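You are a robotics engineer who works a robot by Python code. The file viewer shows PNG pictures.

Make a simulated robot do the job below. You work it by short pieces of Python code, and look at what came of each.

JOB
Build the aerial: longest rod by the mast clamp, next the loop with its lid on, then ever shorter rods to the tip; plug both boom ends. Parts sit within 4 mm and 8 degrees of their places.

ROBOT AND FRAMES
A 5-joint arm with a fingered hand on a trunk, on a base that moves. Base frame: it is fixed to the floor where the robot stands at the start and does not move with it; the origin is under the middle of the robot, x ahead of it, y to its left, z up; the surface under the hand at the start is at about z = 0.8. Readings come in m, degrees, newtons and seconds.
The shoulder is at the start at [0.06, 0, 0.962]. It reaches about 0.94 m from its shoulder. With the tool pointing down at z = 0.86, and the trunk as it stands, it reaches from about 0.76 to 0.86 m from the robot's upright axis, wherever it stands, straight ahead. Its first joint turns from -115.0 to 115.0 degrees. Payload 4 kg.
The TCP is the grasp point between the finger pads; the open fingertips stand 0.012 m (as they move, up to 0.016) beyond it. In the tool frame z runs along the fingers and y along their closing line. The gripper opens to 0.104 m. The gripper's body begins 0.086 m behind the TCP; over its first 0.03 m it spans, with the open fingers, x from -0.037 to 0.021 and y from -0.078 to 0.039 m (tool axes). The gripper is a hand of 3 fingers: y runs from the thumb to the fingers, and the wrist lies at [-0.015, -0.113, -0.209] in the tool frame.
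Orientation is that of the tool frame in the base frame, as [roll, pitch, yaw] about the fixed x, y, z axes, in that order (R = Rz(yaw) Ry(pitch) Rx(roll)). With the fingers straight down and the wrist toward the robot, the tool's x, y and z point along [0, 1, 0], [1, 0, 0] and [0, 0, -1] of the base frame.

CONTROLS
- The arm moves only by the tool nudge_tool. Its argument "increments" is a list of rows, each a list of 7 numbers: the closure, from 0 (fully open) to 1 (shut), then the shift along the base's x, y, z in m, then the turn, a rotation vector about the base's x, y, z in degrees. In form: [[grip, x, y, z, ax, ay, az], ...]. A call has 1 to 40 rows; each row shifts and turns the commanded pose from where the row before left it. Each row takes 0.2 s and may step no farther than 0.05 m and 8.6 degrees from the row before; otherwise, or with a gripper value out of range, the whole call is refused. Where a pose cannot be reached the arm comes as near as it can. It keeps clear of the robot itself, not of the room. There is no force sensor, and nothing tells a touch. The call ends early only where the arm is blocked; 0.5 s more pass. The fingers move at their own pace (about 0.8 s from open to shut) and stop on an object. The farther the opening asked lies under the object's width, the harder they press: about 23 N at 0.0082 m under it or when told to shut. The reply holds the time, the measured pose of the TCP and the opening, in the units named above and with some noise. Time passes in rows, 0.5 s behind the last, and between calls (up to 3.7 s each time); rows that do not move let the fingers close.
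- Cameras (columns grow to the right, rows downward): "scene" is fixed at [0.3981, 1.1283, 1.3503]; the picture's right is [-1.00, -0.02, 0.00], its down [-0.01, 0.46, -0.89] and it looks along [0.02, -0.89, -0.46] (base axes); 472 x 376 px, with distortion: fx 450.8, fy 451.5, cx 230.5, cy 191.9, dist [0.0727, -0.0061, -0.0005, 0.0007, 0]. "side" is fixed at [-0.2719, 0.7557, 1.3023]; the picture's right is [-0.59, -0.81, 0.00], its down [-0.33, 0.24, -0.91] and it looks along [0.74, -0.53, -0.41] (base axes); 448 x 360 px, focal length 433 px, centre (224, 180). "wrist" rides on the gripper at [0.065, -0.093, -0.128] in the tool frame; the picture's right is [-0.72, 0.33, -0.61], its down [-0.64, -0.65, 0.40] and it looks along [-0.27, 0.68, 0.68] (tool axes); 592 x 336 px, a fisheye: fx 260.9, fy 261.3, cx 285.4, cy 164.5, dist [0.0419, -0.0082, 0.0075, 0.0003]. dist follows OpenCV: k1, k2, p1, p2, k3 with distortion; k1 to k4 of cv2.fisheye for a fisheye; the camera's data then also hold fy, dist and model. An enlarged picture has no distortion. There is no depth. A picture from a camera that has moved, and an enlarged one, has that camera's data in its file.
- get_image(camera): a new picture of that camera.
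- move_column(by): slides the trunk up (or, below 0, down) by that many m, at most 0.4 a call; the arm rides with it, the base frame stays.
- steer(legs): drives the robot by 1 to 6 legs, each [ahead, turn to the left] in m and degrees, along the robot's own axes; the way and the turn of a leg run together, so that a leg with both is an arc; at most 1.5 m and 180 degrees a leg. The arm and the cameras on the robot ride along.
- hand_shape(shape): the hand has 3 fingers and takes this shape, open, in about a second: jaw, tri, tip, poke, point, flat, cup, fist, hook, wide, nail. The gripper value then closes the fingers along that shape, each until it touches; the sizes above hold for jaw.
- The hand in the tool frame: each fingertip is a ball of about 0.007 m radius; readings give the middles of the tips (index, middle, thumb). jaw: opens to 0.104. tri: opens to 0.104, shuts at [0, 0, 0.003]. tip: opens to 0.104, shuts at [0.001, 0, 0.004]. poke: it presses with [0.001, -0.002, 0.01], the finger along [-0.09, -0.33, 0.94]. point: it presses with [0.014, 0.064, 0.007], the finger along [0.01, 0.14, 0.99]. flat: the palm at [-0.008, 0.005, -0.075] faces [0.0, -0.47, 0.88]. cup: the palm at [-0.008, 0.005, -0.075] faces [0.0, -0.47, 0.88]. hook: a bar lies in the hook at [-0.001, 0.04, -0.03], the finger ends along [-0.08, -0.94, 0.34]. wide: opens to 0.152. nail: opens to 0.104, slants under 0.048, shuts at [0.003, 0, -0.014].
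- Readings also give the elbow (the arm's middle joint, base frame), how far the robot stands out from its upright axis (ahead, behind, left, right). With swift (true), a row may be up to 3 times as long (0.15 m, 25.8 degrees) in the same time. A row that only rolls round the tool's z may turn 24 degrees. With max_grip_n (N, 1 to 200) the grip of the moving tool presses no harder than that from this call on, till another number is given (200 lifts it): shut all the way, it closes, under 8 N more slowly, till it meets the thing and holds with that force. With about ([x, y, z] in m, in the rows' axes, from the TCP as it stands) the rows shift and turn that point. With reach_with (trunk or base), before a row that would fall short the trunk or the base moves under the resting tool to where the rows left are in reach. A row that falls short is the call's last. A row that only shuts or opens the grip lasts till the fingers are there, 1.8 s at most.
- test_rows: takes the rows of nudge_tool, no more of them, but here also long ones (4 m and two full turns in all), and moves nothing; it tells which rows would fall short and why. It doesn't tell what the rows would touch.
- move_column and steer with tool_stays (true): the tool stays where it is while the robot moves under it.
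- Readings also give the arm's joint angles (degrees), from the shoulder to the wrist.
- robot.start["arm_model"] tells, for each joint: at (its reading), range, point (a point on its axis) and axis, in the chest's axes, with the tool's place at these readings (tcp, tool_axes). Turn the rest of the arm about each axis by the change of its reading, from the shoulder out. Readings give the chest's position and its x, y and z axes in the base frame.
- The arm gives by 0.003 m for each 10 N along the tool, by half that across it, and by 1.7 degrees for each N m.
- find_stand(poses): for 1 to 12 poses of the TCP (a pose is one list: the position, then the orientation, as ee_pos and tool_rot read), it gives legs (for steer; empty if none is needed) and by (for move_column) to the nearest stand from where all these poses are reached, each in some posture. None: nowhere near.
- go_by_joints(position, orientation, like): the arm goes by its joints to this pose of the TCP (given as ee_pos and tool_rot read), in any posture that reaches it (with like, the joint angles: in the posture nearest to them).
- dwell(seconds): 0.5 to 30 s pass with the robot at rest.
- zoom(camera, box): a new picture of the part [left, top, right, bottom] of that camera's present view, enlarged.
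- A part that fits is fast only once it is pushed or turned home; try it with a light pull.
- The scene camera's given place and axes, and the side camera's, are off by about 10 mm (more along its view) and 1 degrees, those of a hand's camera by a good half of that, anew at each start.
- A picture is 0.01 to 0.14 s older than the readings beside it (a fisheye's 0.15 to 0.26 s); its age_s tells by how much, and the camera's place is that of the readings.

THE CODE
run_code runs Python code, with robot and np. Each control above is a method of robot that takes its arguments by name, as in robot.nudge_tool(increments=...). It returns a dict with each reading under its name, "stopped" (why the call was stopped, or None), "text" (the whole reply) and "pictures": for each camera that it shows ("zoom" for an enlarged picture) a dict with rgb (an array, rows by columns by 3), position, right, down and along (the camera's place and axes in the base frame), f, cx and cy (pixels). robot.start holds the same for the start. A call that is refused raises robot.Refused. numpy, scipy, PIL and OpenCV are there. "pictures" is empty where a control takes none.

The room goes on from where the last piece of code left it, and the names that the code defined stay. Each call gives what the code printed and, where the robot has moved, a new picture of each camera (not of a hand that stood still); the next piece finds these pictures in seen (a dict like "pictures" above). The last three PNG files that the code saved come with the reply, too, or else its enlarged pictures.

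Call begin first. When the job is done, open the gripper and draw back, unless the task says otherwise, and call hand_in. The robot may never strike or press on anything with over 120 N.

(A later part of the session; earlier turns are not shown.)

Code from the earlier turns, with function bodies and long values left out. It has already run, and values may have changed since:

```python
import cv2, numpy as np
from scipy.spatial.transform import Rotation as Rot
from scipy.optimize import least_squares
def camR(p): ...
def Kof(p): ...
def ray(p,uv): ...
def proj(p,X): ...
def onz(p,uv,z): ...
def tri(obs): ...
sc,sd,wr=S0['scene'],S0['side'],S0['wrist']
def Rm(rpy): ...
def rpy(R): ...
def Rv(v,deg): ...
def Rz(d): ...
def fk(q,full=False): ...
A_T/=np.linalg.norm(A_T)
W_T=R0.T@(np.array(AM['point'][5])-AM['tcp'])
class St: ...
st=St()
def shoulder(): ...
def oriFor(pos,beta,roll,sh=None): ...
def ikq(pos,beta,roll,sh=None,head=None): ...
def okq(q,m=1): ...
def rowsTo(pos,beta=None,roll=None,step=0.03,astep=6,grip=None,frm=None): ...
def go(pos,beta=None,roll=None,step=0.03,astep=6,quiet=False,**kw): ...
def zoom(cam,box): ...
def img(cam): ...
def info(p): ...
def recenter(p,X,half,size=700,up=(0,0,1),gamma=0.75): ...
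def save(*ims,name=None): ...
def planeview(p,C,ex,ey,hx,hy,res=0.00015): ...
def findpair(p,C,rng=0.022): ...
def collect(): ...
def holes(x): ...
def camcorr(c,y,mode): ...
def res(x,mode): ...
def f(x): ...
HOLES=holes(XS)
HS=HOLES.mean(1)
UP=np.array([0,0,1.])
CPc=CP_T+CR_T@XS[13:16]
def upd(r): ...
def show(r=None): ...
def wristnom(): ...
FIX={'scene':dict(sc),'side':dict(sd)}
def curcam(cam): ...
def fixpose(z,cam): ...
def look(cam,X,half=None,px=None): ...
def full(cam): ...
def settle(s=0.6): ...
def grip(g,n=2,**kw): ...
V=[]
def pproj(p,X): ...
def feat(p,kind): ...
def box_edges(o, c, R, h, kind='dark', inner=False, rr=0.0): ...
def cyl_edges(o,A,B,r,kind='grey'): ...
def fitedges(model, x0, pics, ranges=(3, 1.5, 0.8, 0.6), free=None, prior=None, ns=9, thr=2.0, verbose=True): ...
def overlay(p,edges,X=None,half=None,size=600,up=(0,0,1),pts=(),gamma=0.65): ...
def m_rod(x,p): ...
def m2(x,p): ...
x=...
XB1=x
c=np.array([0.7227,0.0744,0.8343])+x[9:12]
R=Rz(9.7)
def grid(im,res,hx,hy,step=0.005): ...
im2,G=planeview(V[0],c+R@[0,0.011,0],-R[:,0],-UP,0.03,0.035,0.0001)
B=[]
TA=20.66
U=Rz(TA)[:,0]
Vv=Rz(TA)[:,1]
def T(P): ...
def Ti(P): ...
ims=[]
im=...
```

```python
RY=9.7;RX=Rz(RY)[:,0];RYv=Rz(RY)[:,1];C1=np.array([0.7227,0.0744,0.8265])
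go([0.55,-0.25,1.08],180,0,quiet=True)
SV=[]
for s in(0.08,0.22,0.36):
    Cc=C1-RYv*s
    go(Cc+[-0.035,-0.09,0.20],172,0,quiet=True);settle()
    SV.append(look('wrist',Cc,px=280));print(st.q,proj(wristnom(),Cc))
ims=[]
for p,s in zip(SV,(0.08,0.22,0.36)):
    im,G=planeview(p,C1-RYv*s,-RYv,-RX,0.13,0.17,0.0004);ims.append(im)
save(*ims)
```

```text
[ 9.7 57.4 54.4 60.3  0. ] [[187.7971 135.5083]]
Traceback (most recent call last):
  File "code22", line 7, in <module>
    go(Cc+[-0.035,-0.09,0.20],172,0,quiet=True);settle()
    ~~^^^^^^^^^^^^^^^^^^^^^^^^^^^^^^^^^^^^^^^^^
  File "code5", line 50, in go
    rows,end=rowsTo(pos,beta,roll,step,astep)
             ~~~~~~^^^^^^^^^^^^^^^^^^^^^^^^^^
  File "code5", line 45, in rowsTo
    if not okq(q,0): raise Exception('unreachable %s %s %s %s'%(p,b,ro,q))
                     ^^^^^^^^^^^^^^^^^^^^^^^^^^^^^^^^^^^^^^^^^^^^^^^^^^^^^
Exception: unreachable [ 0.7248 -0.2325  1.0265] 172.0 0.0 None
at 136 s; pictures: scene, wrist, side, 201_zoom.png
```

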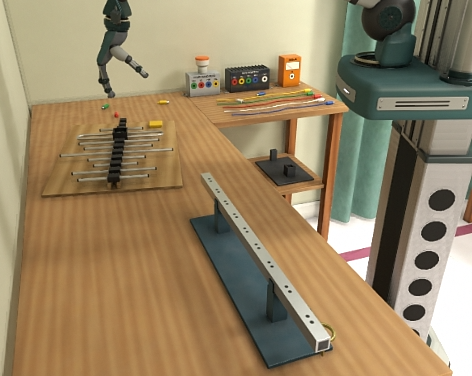

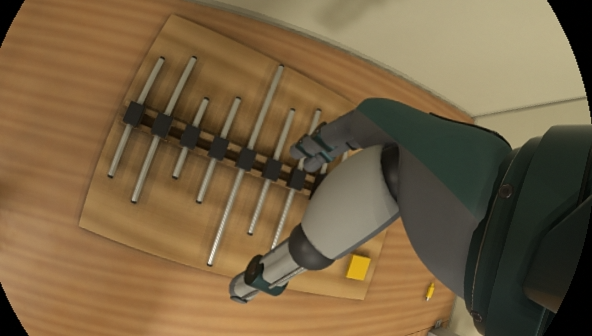

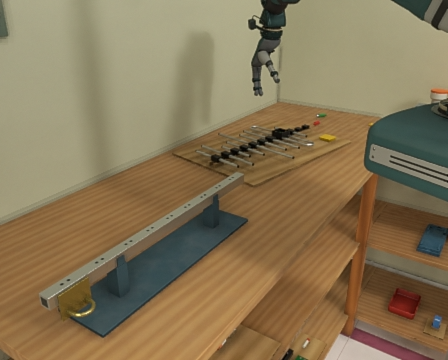

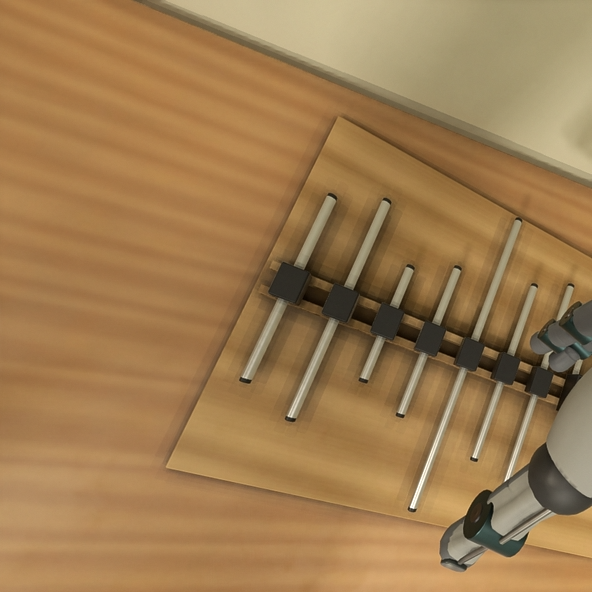

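```python
SV=[full('wrist')]
go([0.66,-0.36,1.03],160,0,quiet=True);settle();SV.append(look('wrist',C1-RYv*0.33,px=260))
ims=[]
for p,s in zip(SV,(0.11,0.35)):
    im,G=planeview(p,C1-RYv*s,-RYv,-RX,0.15,0.17,0.0004);ims.append(grid(im,0.0004,0.15,0.17,0.02))
save(*ims)
```

```text
at 139 s; pictures: scene, wrist, side, v013.png
```

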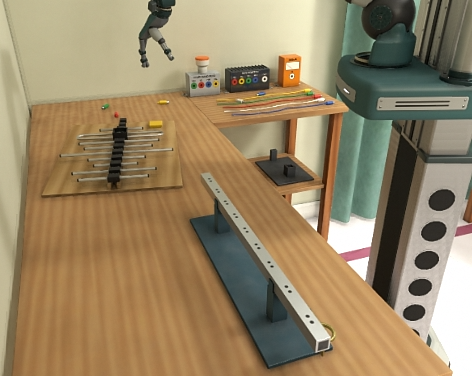

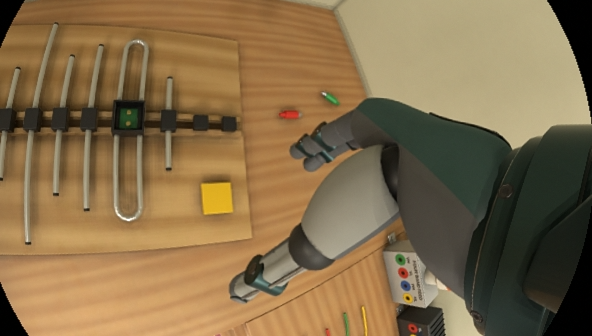

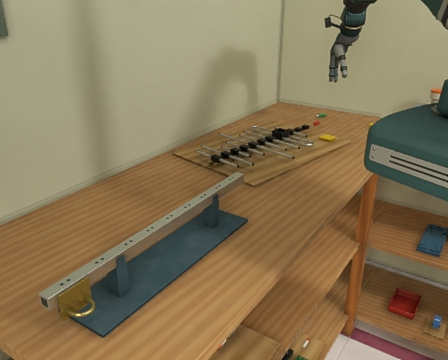

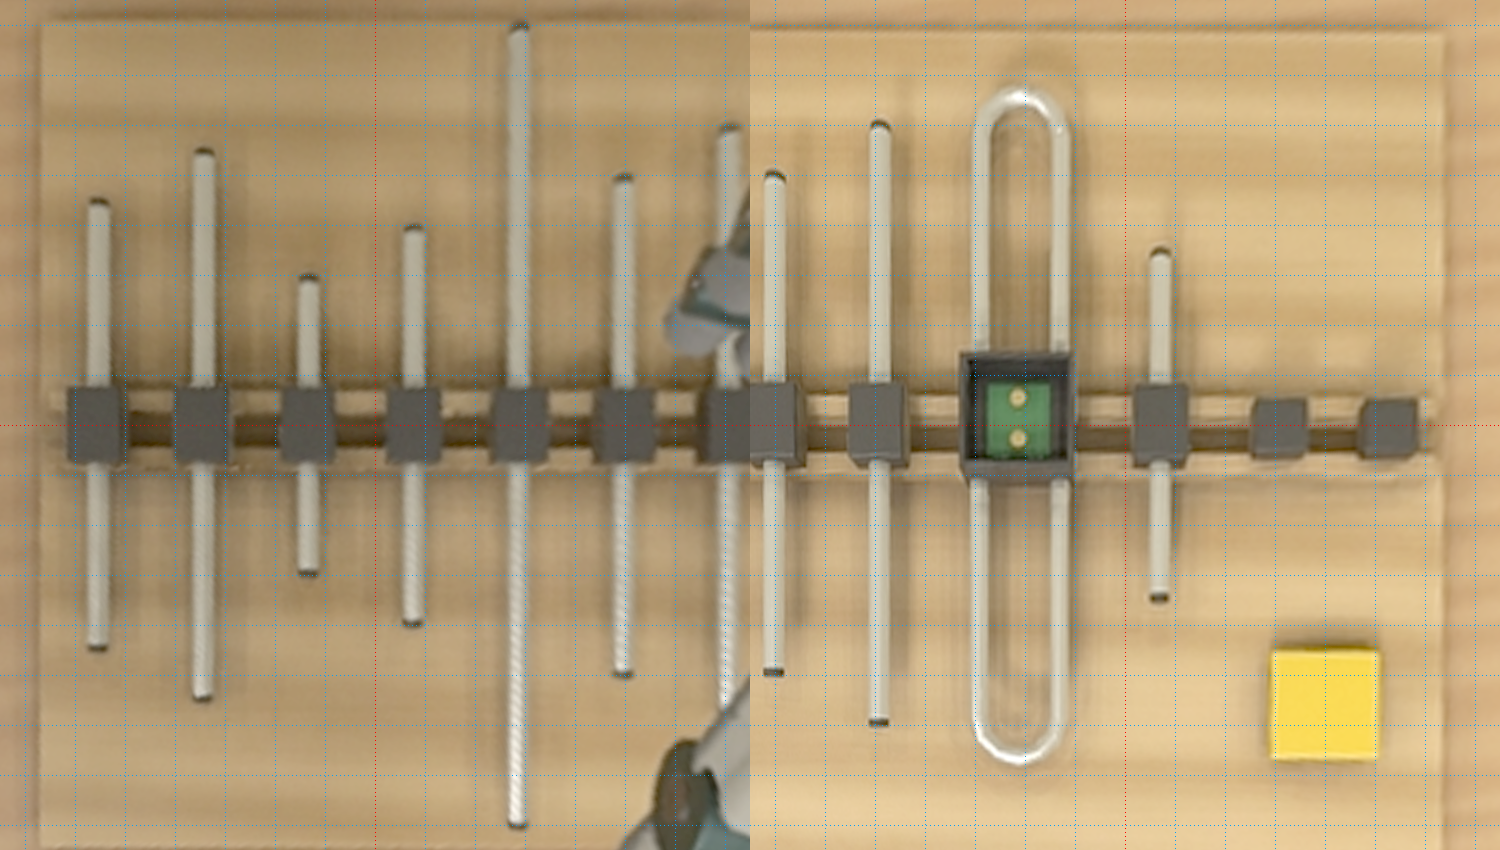

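```python
RY=9.58;RX=Rz(RY)[:,0];RYv=Rz(RY)[:,1]
RODS={1:(0,0.18),2:(0.042,0.22),3:(0.084,0.12),4:(0.126,0.16),5:(0.168,0.32),6:(0.210,0.20),7:(0.252,0.24),8:(0.364,0.14)}
RC={k:C1-RYv*v[0] for k,v in RODS.items()}
def darkc(p,X,r):
    g=p['rgb'].astype(float).mean(2);u,v=pproj(p,X)[0];Y,Xx=np.mgrid[:g.shape[0],:g.shape[1]]
    for rr in(r*2.2,r,r):
        m=np.hypot(Xx-u,Y-v)<rr;lo=np.percentile(g[m],1);hi=np.median(g[m]);w=np.clip(((hi-g)/(hi-lo)-0.5)/0.3,0,1)*m
        u=(w*Xx).sum()/w.sum();v=(w*Y).sum()/w.sum()
    return np.array([u,v])
FO={}
for cam in('scene','side'):
    FO[cam]=[]
    for k in range(9):
        z=look(cam,HS[k],px=76);pr=findpair(z,HS[k])
        if pr:
            for s in(0,1): FO[cam].append((z,HOLES[k,s],pr[s],1.0))
        else: print(cam,'miss',k)
def setcam(cam,y):
    p0={'scene':sc,'side':sd}[cam];R=camR(p0)@Rot.from_rotvec(y[3:]).as_matrix();R=Rot.from_matrix(R).as_matrix()
    p=dict(p0);p.update(position=p0['position']+camR(p0)@y[:3],right=R[:,0],down=R[:,1],along=R[:,2]);FIX[cam]=p
def calfix(cam):
    def r(y):
        setcam(cam,y);o=[]
        for z,X,uv,w in FO[cam]:
            q=fixpose(z,cam);d=ray(q,uv)[0];v=X-q['position'];o.append((v-d*(v@d))*1000/0.3*w)
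        return np.r_[np.ravel(o),y[:3]/[0.008,0.008,0.015],y[3:]/0.015]
    s=least_squares(r,np.zeros(6),x_scale=0.01,loss='soft_l1');setcam(cam,s.x);print(cam,s.x[:3]*1000,np.degrees(s.x[3:]),(np.linalg.norm(s.fun[:-6].reshape(-1,3),axis=1)*0.3/[f[3] for f in FO[cam]]).round(1))
ims=[]
for cam in('scene','side'):
    calfix(cam)
    pts=[RC[k]+s*RX*(RODS[k][1]/2-0.0015) for k in(1,2,5,8) for s in(-1,1)]
    z=look(cam,RC[4],px=150);ims.append(cv2.resize(overlay(z,[],pts=pts),None,fx=1.6,fy=1.6))
save(*ims)
```

```text
scene miss 8
scene [-7.8344 -4.3385  2.8177] [-0.7323  0.3326  0.2494] [0.2 0.2 0.2 0.2 0.1 0.1 0.1 0.1 0.1 0.1 0.1 0.1 0.  0.  0.  0. ]
side [-0.0381  0.0527 -3.4762] [-0.0506 -0.475  -0.1583] [0.1 0.2 0.2 0.2 0.1 0.1 0.  0.  0.1 0.1 0.1 0.  0.  0.  0.  0.1 0.  0. ]
at 139 s; pictures: v014.png
```

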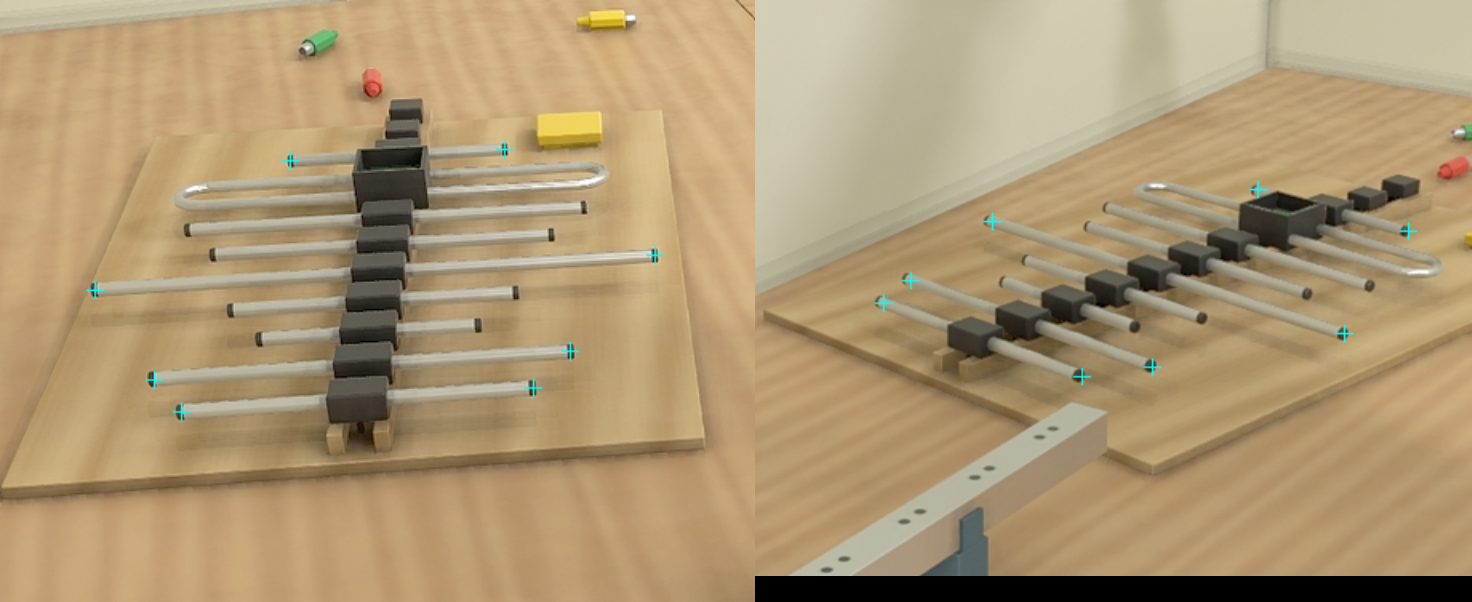

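```python
for cam in('scene','side'):
    for k in(1,2,4,5,7):
        for s in((-1,1) if cam=='scene' else(-1,)):
            X=RC[k]+s*RX*(RODS[k][1]/2-0.0015);z=look(cam,X,px=76);FO[cam].append((z,X,darkc(z,X,11),0.5))
    calfix(cam)
def base(): 
    c=T(st.cp);return c[0],c[1],((st.head-TA+180)%360)-180
def steer(legs,**kw):
    r=robot.steer(legs=[[float(a),float(b)] for a,b in legs],**kw);st.cl=[];upd(r)
    print('steer',legs,'-> u,v,hd',np.round(base(),4),r['robot x, y, heading'],'stop',r['stopped'])
    if r['stopped']: print(r['text'])
    return r
go([0.42,0.25,1.10],160,0)
r=steer([[-0.035,0]]);print(r['text'])
```

```text
scene [-6.898  -1.5271  5.5577] [-0.5644  0.2761  0.2084] [0.4 0.4 0.1 0.1 0.1 0.1 0.1 0.1 0.  0.  0.1 0.1 0.  0.1 0.1 0.1 0.1 0.3 0.1 0.4 0.2 0.3 0.4 0.4 0.2 0.1]
side [-4.1857  0.8245 -1.4543] [-0.0038 -0.2281 -0.2596] [0.3 0.3 0.2 0.2 0.1 0.1 0.1 0.1 0.  0.  0.  0.  0.  0.  0.  0.  0.2 0.2 0.3 0.1 0.3 0.2 0.2]
t 143.9 fk [0.4204 0.2502 1.1   ] ee [0.4187, 0.2501, 1.1] rot [-163.0, -0.1, 122.8] gap 0.0982 q [-32.8  10.3 120.4  29.3   0.1] b 160.0 chest [0.0004 0.0001 1.2089] hd 0.00 stop None
  err mm [ 0.4058  0.195  -0.025 ] deg [ 0.0218  0.0178 -0.1018]
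steer [[-0.035, 0]] -> u,v,hd [ -0.0315   0.0115 -20.6715] [-0.034, 0.0005, -0.3] stop None
clock: 145.2
ee_pos: [0.3847, 0.2507, 1.0997]
tool_rot: [-162.9, 0.0, 122.7]
finger_gap: 0.0982
shape: jaw
fingertips: [[0.0066, 0.059, 0.0026], [-0.0106, 0.0593, 0.0032], [-0.0001, -0.0592, 0.0011]]
joint angles: [-32.9, 10.3, 0.0, 120.4, 0.0, 29.3, 0.0]
elbow: [0.106, 0.0513, 1.5342]
trunk travel left (down, up): [-0.722, 0.268]
robot x, y, heading: [-0.034, 0.0005, -0.3]
stands out: [0.502, 0.286, 0.326, 0.326]
chest position: [-0.0335, -0.0003, 1.2091]
chest axes: [[1.0, -0.0002, -0.0006], [0.0002, 1.0, -0.0001], [0.0006, 0.0001, 1.0]]
at 145 s; pictures: scene, wrist, side, 240_zoom.png, 241_zoom.png, 242_zoom.png
```

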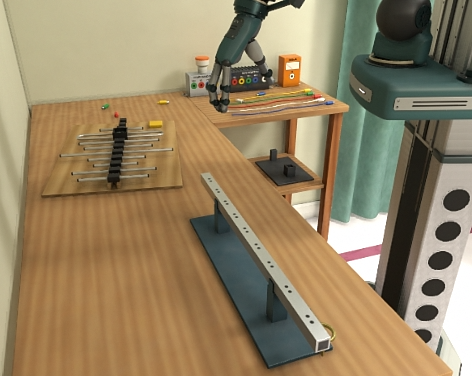

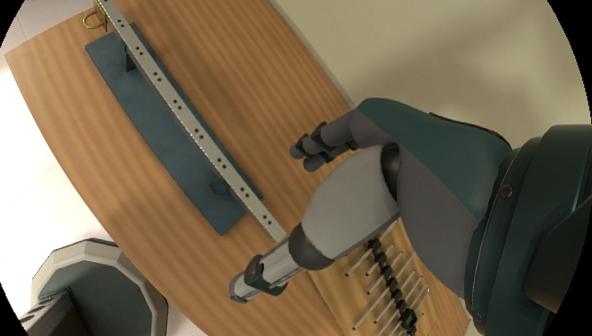

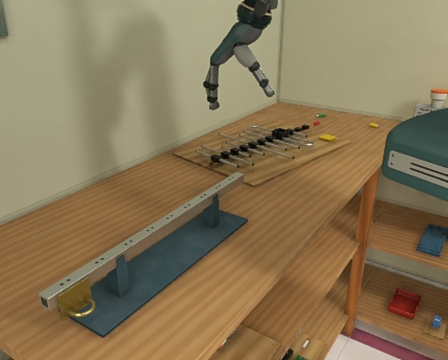

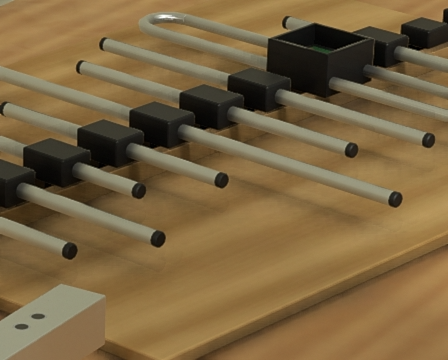

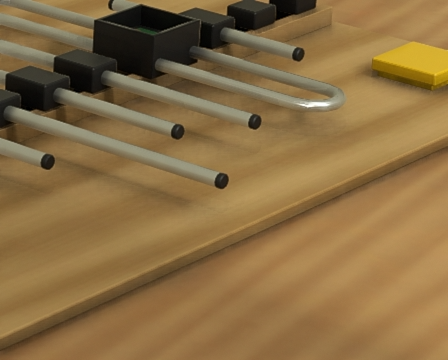

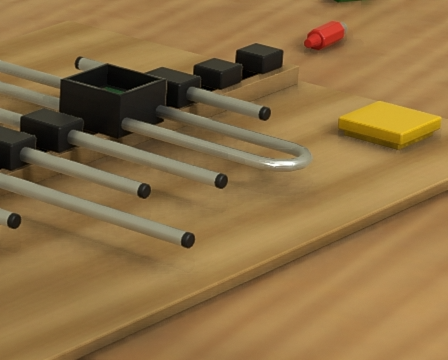

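```python
def nearest(pos,Rd,sh=None,b0=150,r0=0):
    f=lambda x:np.degrees(Rot.from_matrix(oriFor(pos,x[0],x[1],sh)[0]@Rd.T).as_rotvec())
    s=least_squares(f,[b0,r0]);return s.x[0],s.x[1],s.fun
def gripR(yaw,tau,pitch=0):
    # closing line at world azimuth yaw; tau>0: hand leans to the left (+x side)
    y=Rz(yaw)[:,0];R=np.array([Rz(yaw)[:,1],y,-UP]).T
    return Rv(Rz(yaw)[:,1],pitch)@Rv(y,-tau)@R
def azOf(R): a=R@A_T;return np.degrees(np.arctan2(a[1],a[0]))
def standFor(pos,R,u=None):
    # base v (heading -v) that puts the wrist in the arm's plane
    w=T(pos+R@W_T);az=azOf(R)-TA;u=base()[0] if u is None else u
    return w[1]-(w[0]-u)*np.tan(np.radians(az))+0.06
G_T=np.array([0,0,0.0035])
for tau in(20,24,28):
    R=gripR(RY+26,tau);print(tau,azOf(R)-RY,[round(standFor(RC[k],R),3) for k in RC],[round(standFor(HS[j],gripR(TA+26,tau)),3) for j in (0,1,8)], R@CPc)
steer([[0,-69.33]])
```

```text
20 1.5870540444495518 [np.float64(0.003), np.float64(-0.04), np.float64(-0.082), np.float64(-0.125), np.float64(-0.168), np.float64(-0.21), np.float64(-0.253), np.float64(-0.366)] [np.float64(0.547), np.float64(0.48), np.float64(0.085)] [-0.1418  0.0276  0.1028]
24 -2.3584855340640267 [np.float64(0.059), np.float64(0.016), np.float64(-0.027), np.float64(-0.07), np.float64(-0.114), np.float64(-0.157), np.float64(-0.2), np.float64(-0.315)] [np.float64(0.588), np.float64(0.52), np.float64(0.126)] [-0.1458  0.0332  0.0952]
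28 -5.922974576474707 [np.float64(0.112), np.float64(0.068), np.float64(0.024), np.float64(-0.019), np.float64(-0.063), np.float64(-0.107), np.float64(-0.151), np.float64(-0.267)] [np.float64(0.625), np.float64(0.557), np.float64(0.163)] [-0.1495  0.0384  0.0872]
steer [[0, -69.33]] -> u,v,hd [ -0.0319   0.0114 -89.8109] [-0.0341, -0.001, -69.1] stop None
at 149 s; pictures: scene, wrist, side
```

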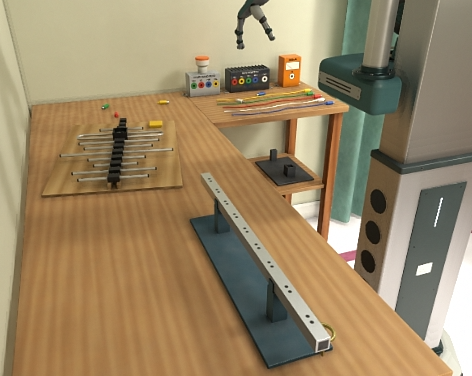

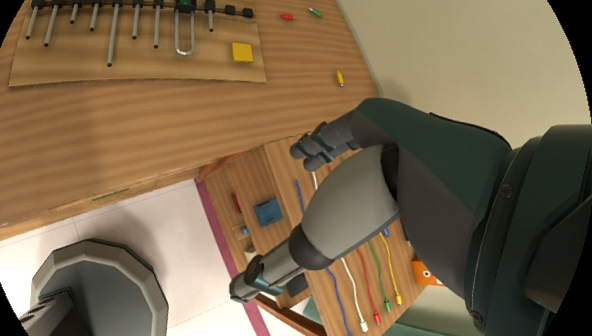

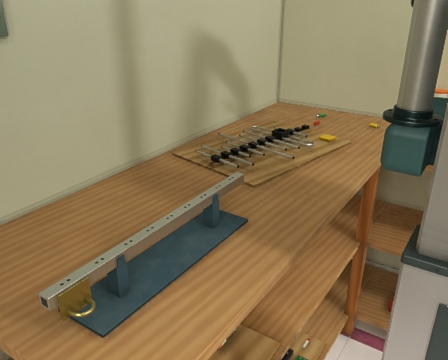

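```python
def driveTo(v,ut=-0.032):
    u0,v0,h=base();d=v0-v   # ahead = -v
    if abs(d)<0.004: return
    want=-90+(np.clip(np.degrees((ut-u0)/d),-3,3) if abs(d)>0.2 else 0)
    uend=u0+d*np.radians(h+90)
    if abs(uend-ut)>0.012 and abs(want-h)>0.5: steer([[0,want-h]]);u0,v0,h=base();d=v0-v
    steer([[d,0]])
def goR(pos,Rd,fine=0,quiet=False,**kw):
    pos=np.array(pos,float);b,ro,e=nearest(pos,Rd,b0=st.beta,r0=st.roll)
    go(pos,b,ro,quiet=True,**kw)
    for i in range(fine):
        settle(0.5)
        if np.abs(st.pos-pos).max()<0.0005 and abs(st.beta-b)<0.3 and abs(st.roll-ro)<0.3: break
        go(pos,b,ro,quiet=True)
    if fine: settle(0.5)
    if not quiet: print('at',st.pos,'err mm',((st.pos-pos)*1000).round(1),'ee-fk',((st.ee-st.pos)*1000).round(1),'rot err',np.degrees(Rot.from_matrix(st.R@Rd.T).as_rotvec()).round(2),'q',st.q,'gap',st.r['finger_gap'],st.r['stopped'] or '')
Rg=gripR(RY+26,24)
driveTo(standFor(RC[5],Rg))
upd(robot.hand_shape(shape='tip'));st.grip=0;grip(0.47,1)
goR(RC[5]+[-0.05,0,0.16],Rg)
goR(RC[5]+[0,0,0.05],Rg,fine=2)
z=look('wrist',RC[5],0.06)
def rod_edges(c,R,p,span=(0.03,0.06),block=True):
    o=np.array(p['position']);E=box_edges(o,c,R,np.array([0.0148,0.0108,0.0078]),rr=0.001) if block else []
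    for s in(-1,1): E+=cyl_edges(o,c+R@[s*span[0],0,0],c+R@[s*span[1],0,0],0.0038)
    return E
save(overlay(z,rod_edges(RC[5],Rz(RY),z),RC[5],0.05,800))
```

```text
steer [[np.float64(0.12484818924978322), 0]] -> u,v,hd [ -0.0324  -0.1105 -89.7747] [0.0101, -0.1154, -69.0] stop None
grip 0.47 gap 0.0542 tips [[0.0, 0.035, 0.004], [-0.0086, -0.0037, -0.0467], [-0.0001, -0.0342, 0.0032]]
at [ 0.701  -0.0918  0.986 ] err mm [ 0.3 -0.6 -0.5] ee-fk [ 0.2 -0.8  1.6] rot err [0.05 0.16 0.2 ] q [-76.6  46.4  90.2   0.4 -36.4] gap 0.0548 
at [ 0.7507 -0.0919  0.8773] err mm [ 0.  -0.6  0.8] ee-fk [0.5 0.1 1. ] rot err [-0.13 -0.15 -0.08] q [-76.1  66.   71.9  -1.2 -36.7] gap 0.0548
at 161 s; pictures: scene, wrist, side, v015.png
```

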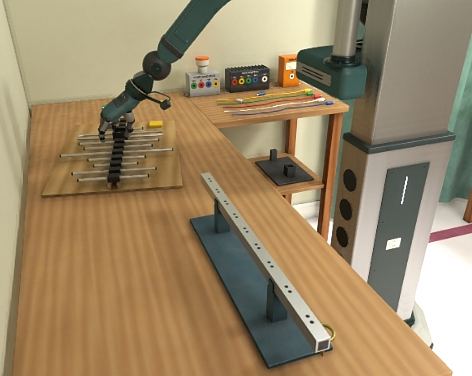

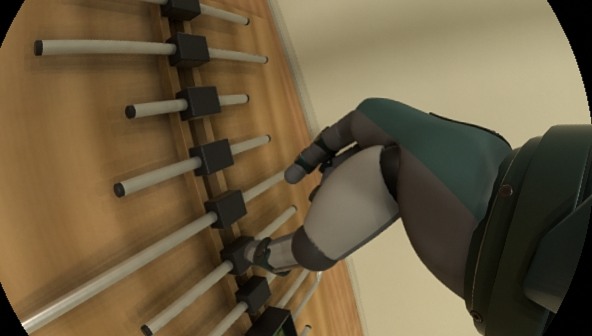

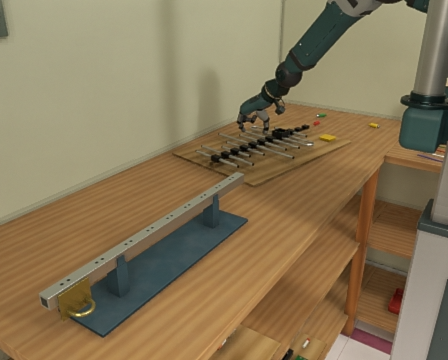

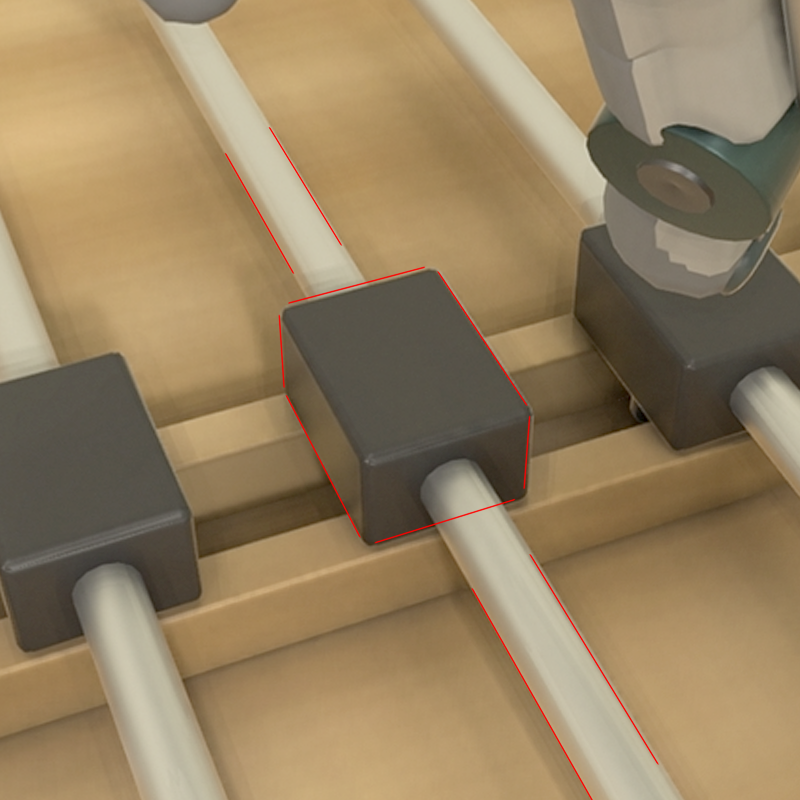

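```python
def locate_rod(c0,pics,yaw0=RY,free=(0,1,3),span=(0.03,0.06)):
    m=lambda x,p:rod_edges(x[:3],Rz(x[3]),p,span)
    x=fitedges(m,np.r_[c0,yaw0],pics,ranges=(2.5,1.2,0.7),free=free);print('rod at',x,'shift mm',((x[:3]-c0)*1000).round(2));return x
x=locate_rod(RC[5],[z])
Pg=x[:3]+[0,0,0.002]-Rg@G_T
goR(Pg+[0,0,0.018],Rg,fine=2,step=0.012)
goR(Pg,Rg,fine=2,step=0.005)
def tipsW(): return st.pos+st.tips[[0,2]]@st.R.T
print((tipsW()-x[:3])@Rz(RY)*1000)
z=look('wrist',RC[5],0.06);a=look('scene',RC[5],px=76);b=look('side',RC[5],px=76)
save(overlay(z,rod_edges(x[:3],Rz(x[3]),z),RC[5],0.05,700,pts=tipsW()),np.vstack([overlay(a,[],pts=tipsW())[:,:448],overlay(b,[],pts=tipsW())]))
```

```text
fit n 77 inl 77 rms 0.15
rod at [ 0.7501 -0.0914  0.8265  9.6088] shift mm [-0.57 -0.12  0.  ]
at [ 0.7499 -0.0907  0.8501] err mm [ 0.6 -0.5  0.4] ee-fk [1.1 0.8 0.1] rot err [-0.05 -0.24 -0.05] q [-76.2  69.5  70.   -2.9 -36.6] gap 0.0548 
at [ 0.7502 -0.0893  0.8321] err mm [1.  0.9 0.4] ee-fk [-0.5 -0.6 -0.7] rot err [ 0.01 -0.13 -0.03] q [-76.3  72.1  68.   -3.4 -36.5] gap 0.0548 
[[ 32.6817  15.9024   2.0106]
 [-30.7576 -14.8545   2.9103]]
at 168 s; pictures: scene, wrist, side, v016.png
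```

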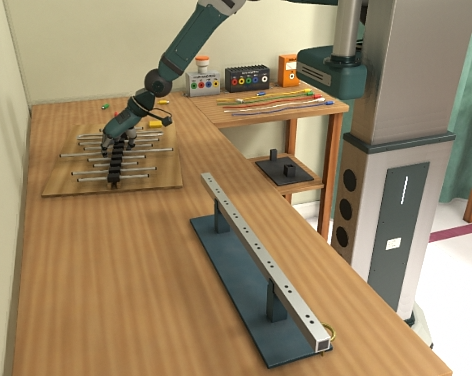

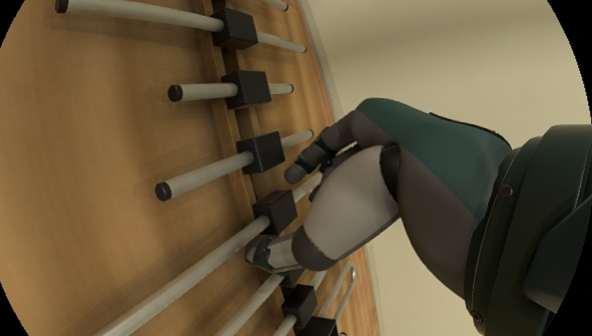

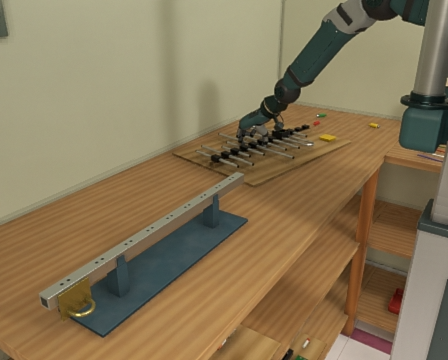

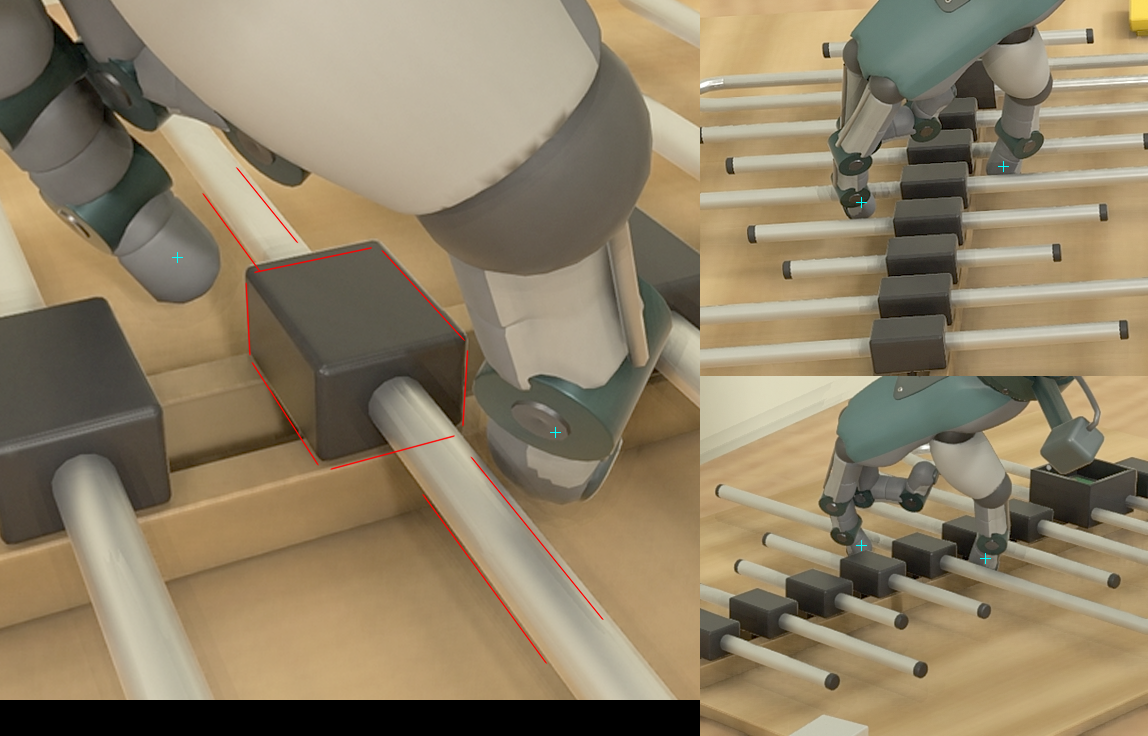

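```python
grip(1.0,1,max_grip_n=6);settle(1.0);print(st.r['finger_gap'],st.tips*1000,st.pos,st.ee)
def snap(C,R=None,edges=None,half=0.05,pts=None):
    z=look('wrist',C,half*1.2);a=look('scene',C,px=76);b=look('side',C,px=76)
    e=edges or (lambda p:[]);pts=tipsW() if pts is None else pts
    save(overlay(z,e(z),C,half,736,pts=pts),np.vstack([overlay(a,e(a),pts=pts)[:,:448],overlay(b,e(b),pts=pts)]));return z,a,b
pz=snap(x[:3],edges=lambda p:rod_edges(x[:3],Rz(x[3]),p))
```

```text
grip 1.0 gap 0.0304 tips [[-0.0001, 0.0205, 0.0049], [-0.0099, -0.0041, -0.0505], [-0.0003, -0.0254, 0.0038]]
0.0298 [[ -0.7  19.8   4.1]
 [ -9.1  -3.3 -57.8]
 [ -0.3 -25.4   3.8]] [ 0.7502 -0.0893  0.8321] [ 0.7497 -0.0899  0.8313]
at 171 s; pictures: scene, wrist, side, v017.png
```

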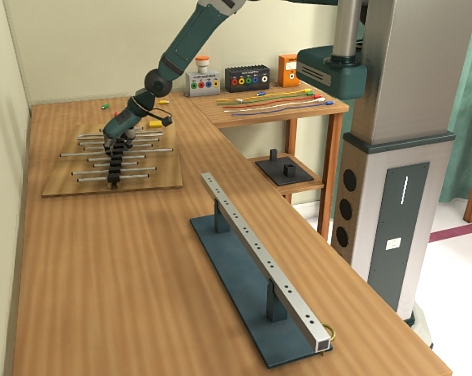

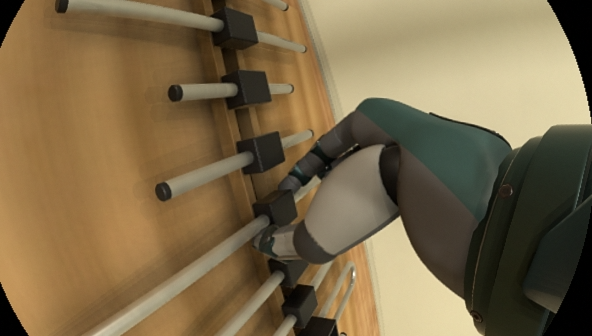

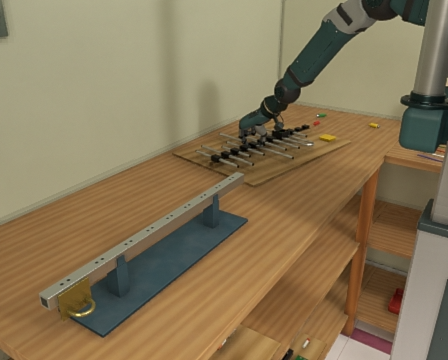

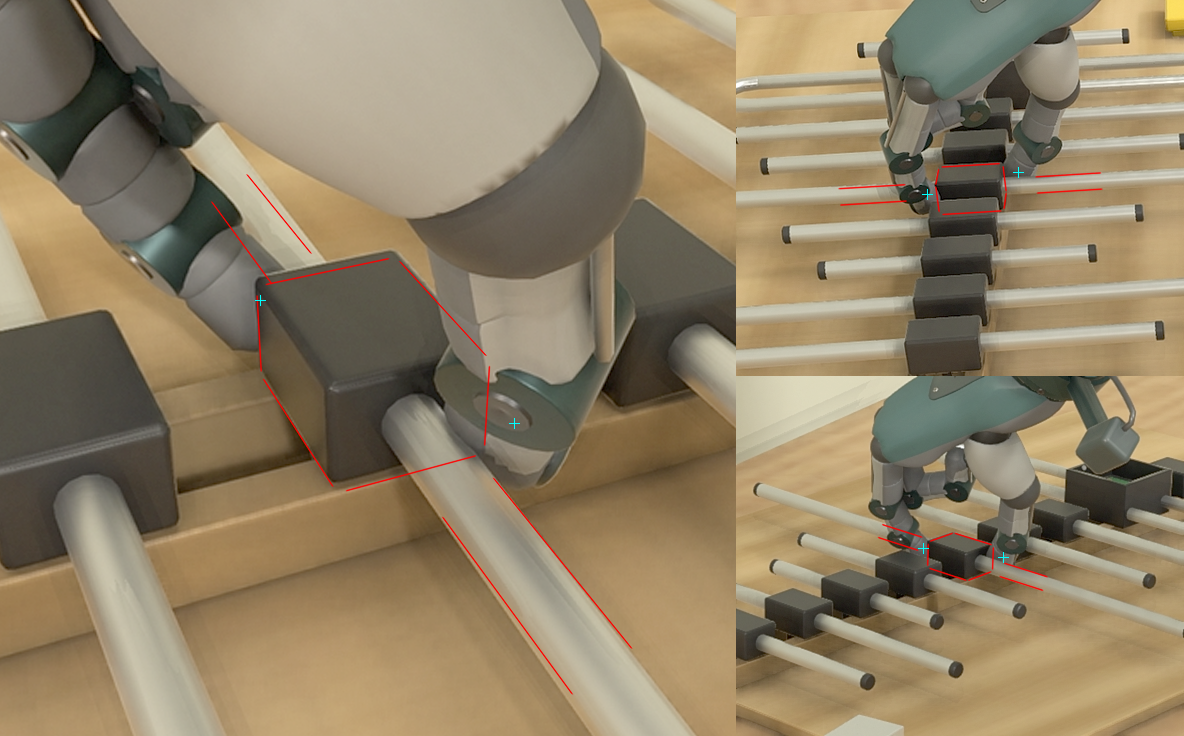

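```python
def nud(d,n=1,rot=(0,0,0),**kw):
    return upd(robot.nudge_tool(increments=[[float(st.grip),*[float(a)/n for a in d],*[float(a)/n for a in rot]]]*n,**kw))
grip(1.0,2,max_grip_n=12)
nud([0,0,0.005],2);settle(2.0);show();print(st.tips*1000)
def pose6(x,R0_): return x[:3],Rot.from_rotvec(np.radians(x[3:6])).as_matrix()@R0_
def fit_rod6(c0,R0_,pics,L=0.32,ranges=(2.5,1.2,0.7),verbose=True):
    def m(x,p):
        c,R=pose6(x,R0_);return rod_edges(c,R,p,(0.03,min(0.075,L/2-0.005)))+(rod_edges(c,R,p,(0.08,L/2-0.005),False) if L>0.19 else [])
    x=fitedges(m,np.r_[c0,0,0,0],pics,ranges=ranges,prior=lambda x:np.r_[(x[:3]-c0)*30,x[3:]*0.03],verbose=verbose);return pose6(x,R0_)
C=x[:3]+[0,0,0.005]
pics=[look('wrist',C,0.06),look('scene',C,px=76),look('side',C,px=76),look('scene',C,px=140)]
c,R=fit_rod6(C,Rz(RY),pics);print(c,rpy(R))
save(overlay(pics[0],rod_edges(c,R,pics[0]),c,0.05,736,pts=tipsW()),np.vstack([overlay(pics[1],rod_edges(c,R,pics[1]))[:,:448],overlay(pics[2],rod_edges(c,R,pics[2]))]))
print((tipsW()-c)@R*1000)
```

```text
grip 1.0 gap 0.0293 tips [[-0.0007, 0.0198, 0.0041], [-0.0094, -0.003, -0.0582], [-0.0003, -0.0254, 0.0038]]
t 173.8 fk [ 0.7501 -0.0893  0.8377] ee [0.7503, -0.0882, 0.838] rot [-179.9, 24.0, 125.7] gap 0.0284 q [-76.3  71.3  68.6  -3.2 -36.5] b 136.7 chest [ 0.0088 -0.1151  1.2085] hd -69.11 stop None
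[[  0.5  20.3   3.6]
 [ -9.4  -3.  -58.2]
 [  0.1 -24.4   2.4]]
fit n 332 inl 232 rms 0.20
[ 0.7497 -0.0908  0.8328] [ 1.1104 -0.0949  9.8079]
[[ 19.4339   9.3178   1.1466]
 [-20.8827  -9.9607   2.76  ]]
at 174 s; pictures: scene, wrist, side, v018.png
```

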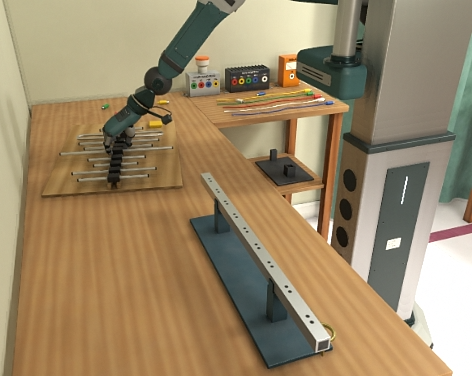

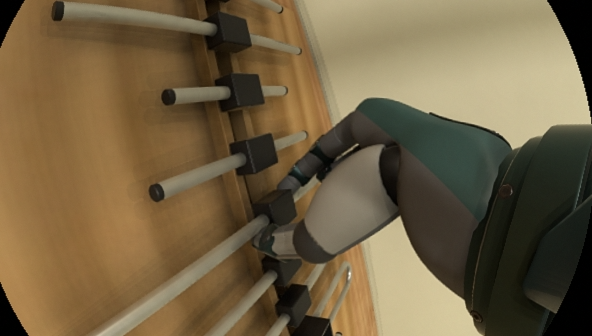

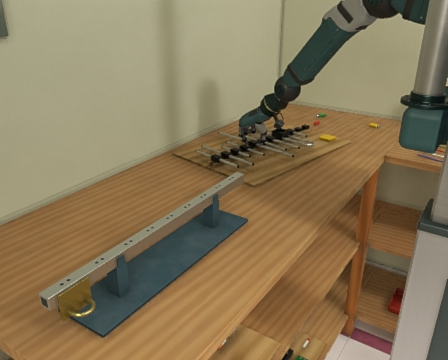

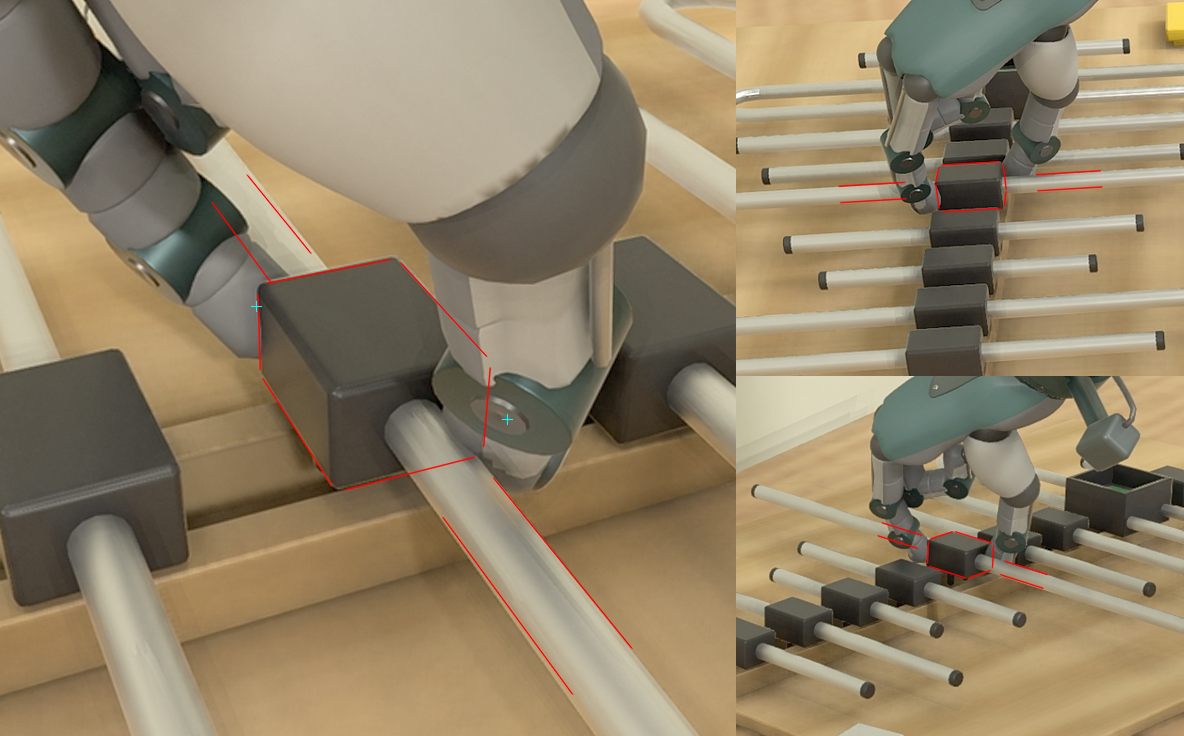

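```python
class Held: pass
H=Held()
def sethold(c,R): H.c=st.R.T@(c-st.pos);H.R=st.R.T@R
def held(): return st.pos+st.R@H.c,st.R@H.R
sethold(c,R);print(H.c*1000)
nud([0,0,0.03],5);go(st.pos+[0,0,0.10],step=0.02,quiet=True)
go(Ti([0.509,T(st.pos)[1]+0.13,0.97]),step=0.02,astep=3);settle(1.0)
c,R=held()
pics=[look('wrist',c,0.06),look('scene',c,px=76),look('side',c,px=76),look('scene',c,px=160)]
c2,R2=fit_rod6(c,R,pics);print((c2-c)*1000,rpy(R),rpy(R2))
save(overlay(pics[0],rod_edges(c2,R2,pics[0]),c,0.05,736,pts=tipsW()),overlay(pics[1],[],c2,0.03,500),overlay(pics[2],[],c2,0.03,500))
```

```text
[ 1.101  -1.2423  4.7747]
t 179.3 fk [ 0.5536 -0.0244  0.9699] ee [0.554, -0.0243, 0.9703] rot [179.8, 23.9, 134.8] gap 0.0282 q [-85.7  33.9 120.1 -17.3 -36.4] b 136.7 chest [ 0.0088 -0.1151  1.2085] hd -69.11 stop None
  err mm [ 0.4134 -0.1381 -0.0582] deg [ 0.1504 -0.0404 -0.1776]
fit n 301 inl 217 rms 0.18
[0.8175 0.5104 1.0824] [ 1.1853 -0.0005 19.135 ] [ 0.5687  0.0783 18.3869]
at 180 s; pictures: scene, wrist, side, v019.png
```

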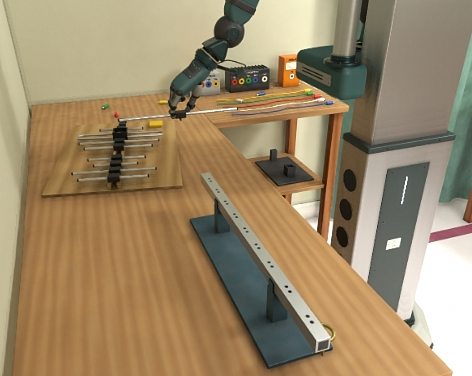

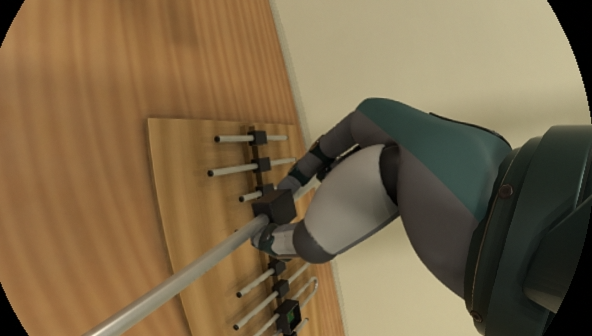

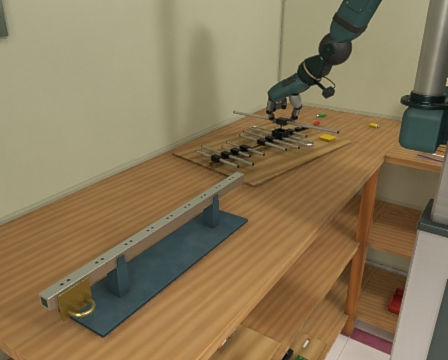

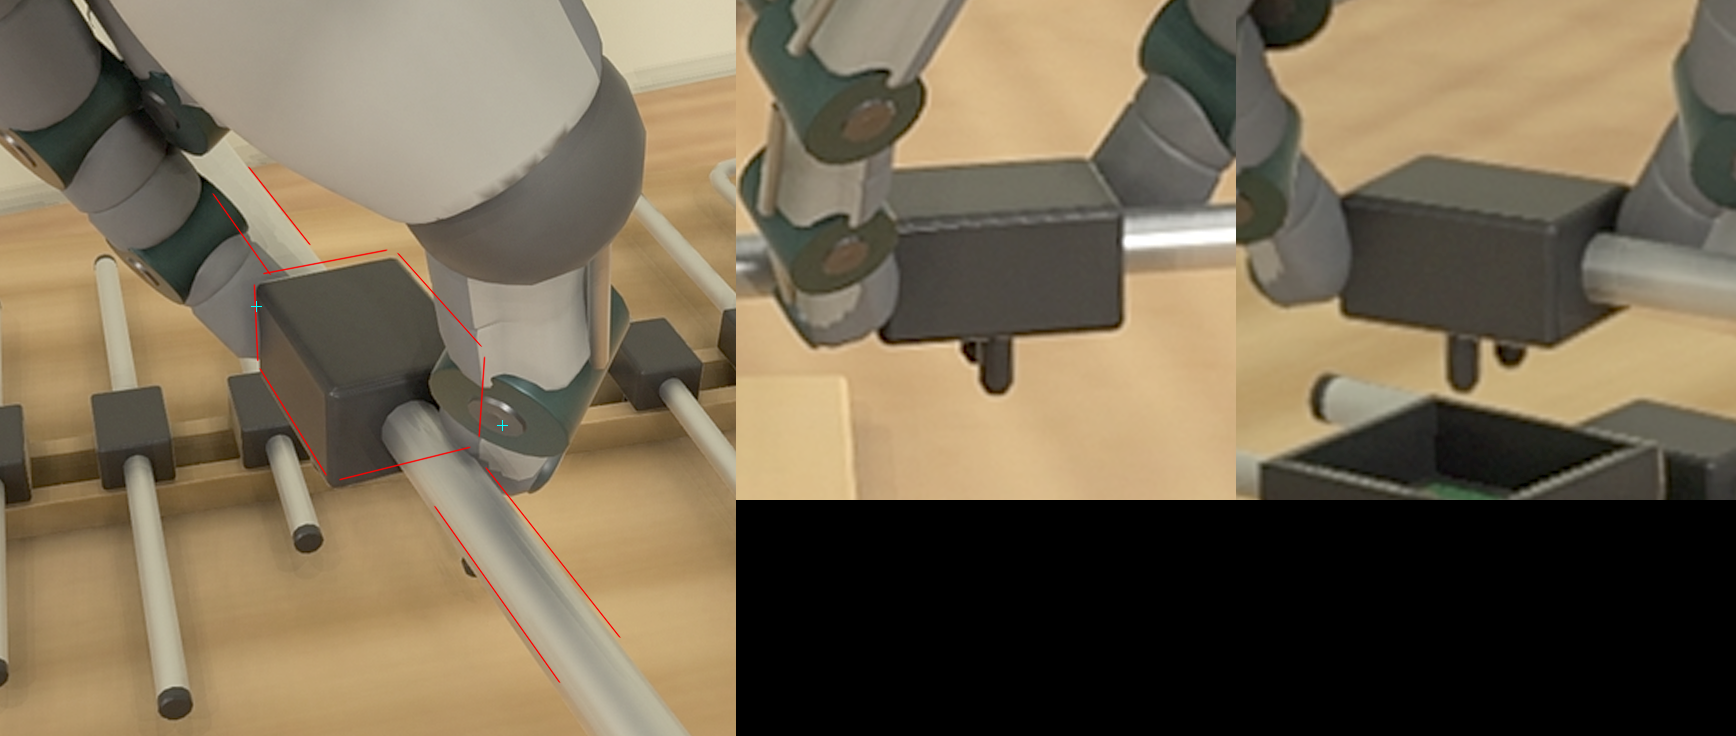

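```python
qa=recenter(pics[1],c2,0.03,500);qb=recenter(pics[2],c2,0.03,500)
P,e=tri([(qa,(996-736,394)),(qb,(1463-1236,391))]);print('peg tip in part frame',(P-c2)@R2*1000,e)
def toolFor(c,R): Rt=R@H.R.T;return np.array(c)-Rt@H.c,Rt
RB=Rz(TA)
Pt,Rt=toolFor(HS[0]+[0,0,0.008],RB);v=standFor(Pt,Rt);print(v)
driveTo(v)
```

```text
peg tip in part frame [ -0.0296   5.8386 -16.2137] [0.0001, 0.0001]
0.6043761111760519
steer [[np.float64(-0.7152023195168307), 0]] -> u,v,hd [ -0.0366   0.602  -89.3448] [-0.2488, 0.5548, -68.7] stop None
at 184 s; pictures: scene, wrist, side
```

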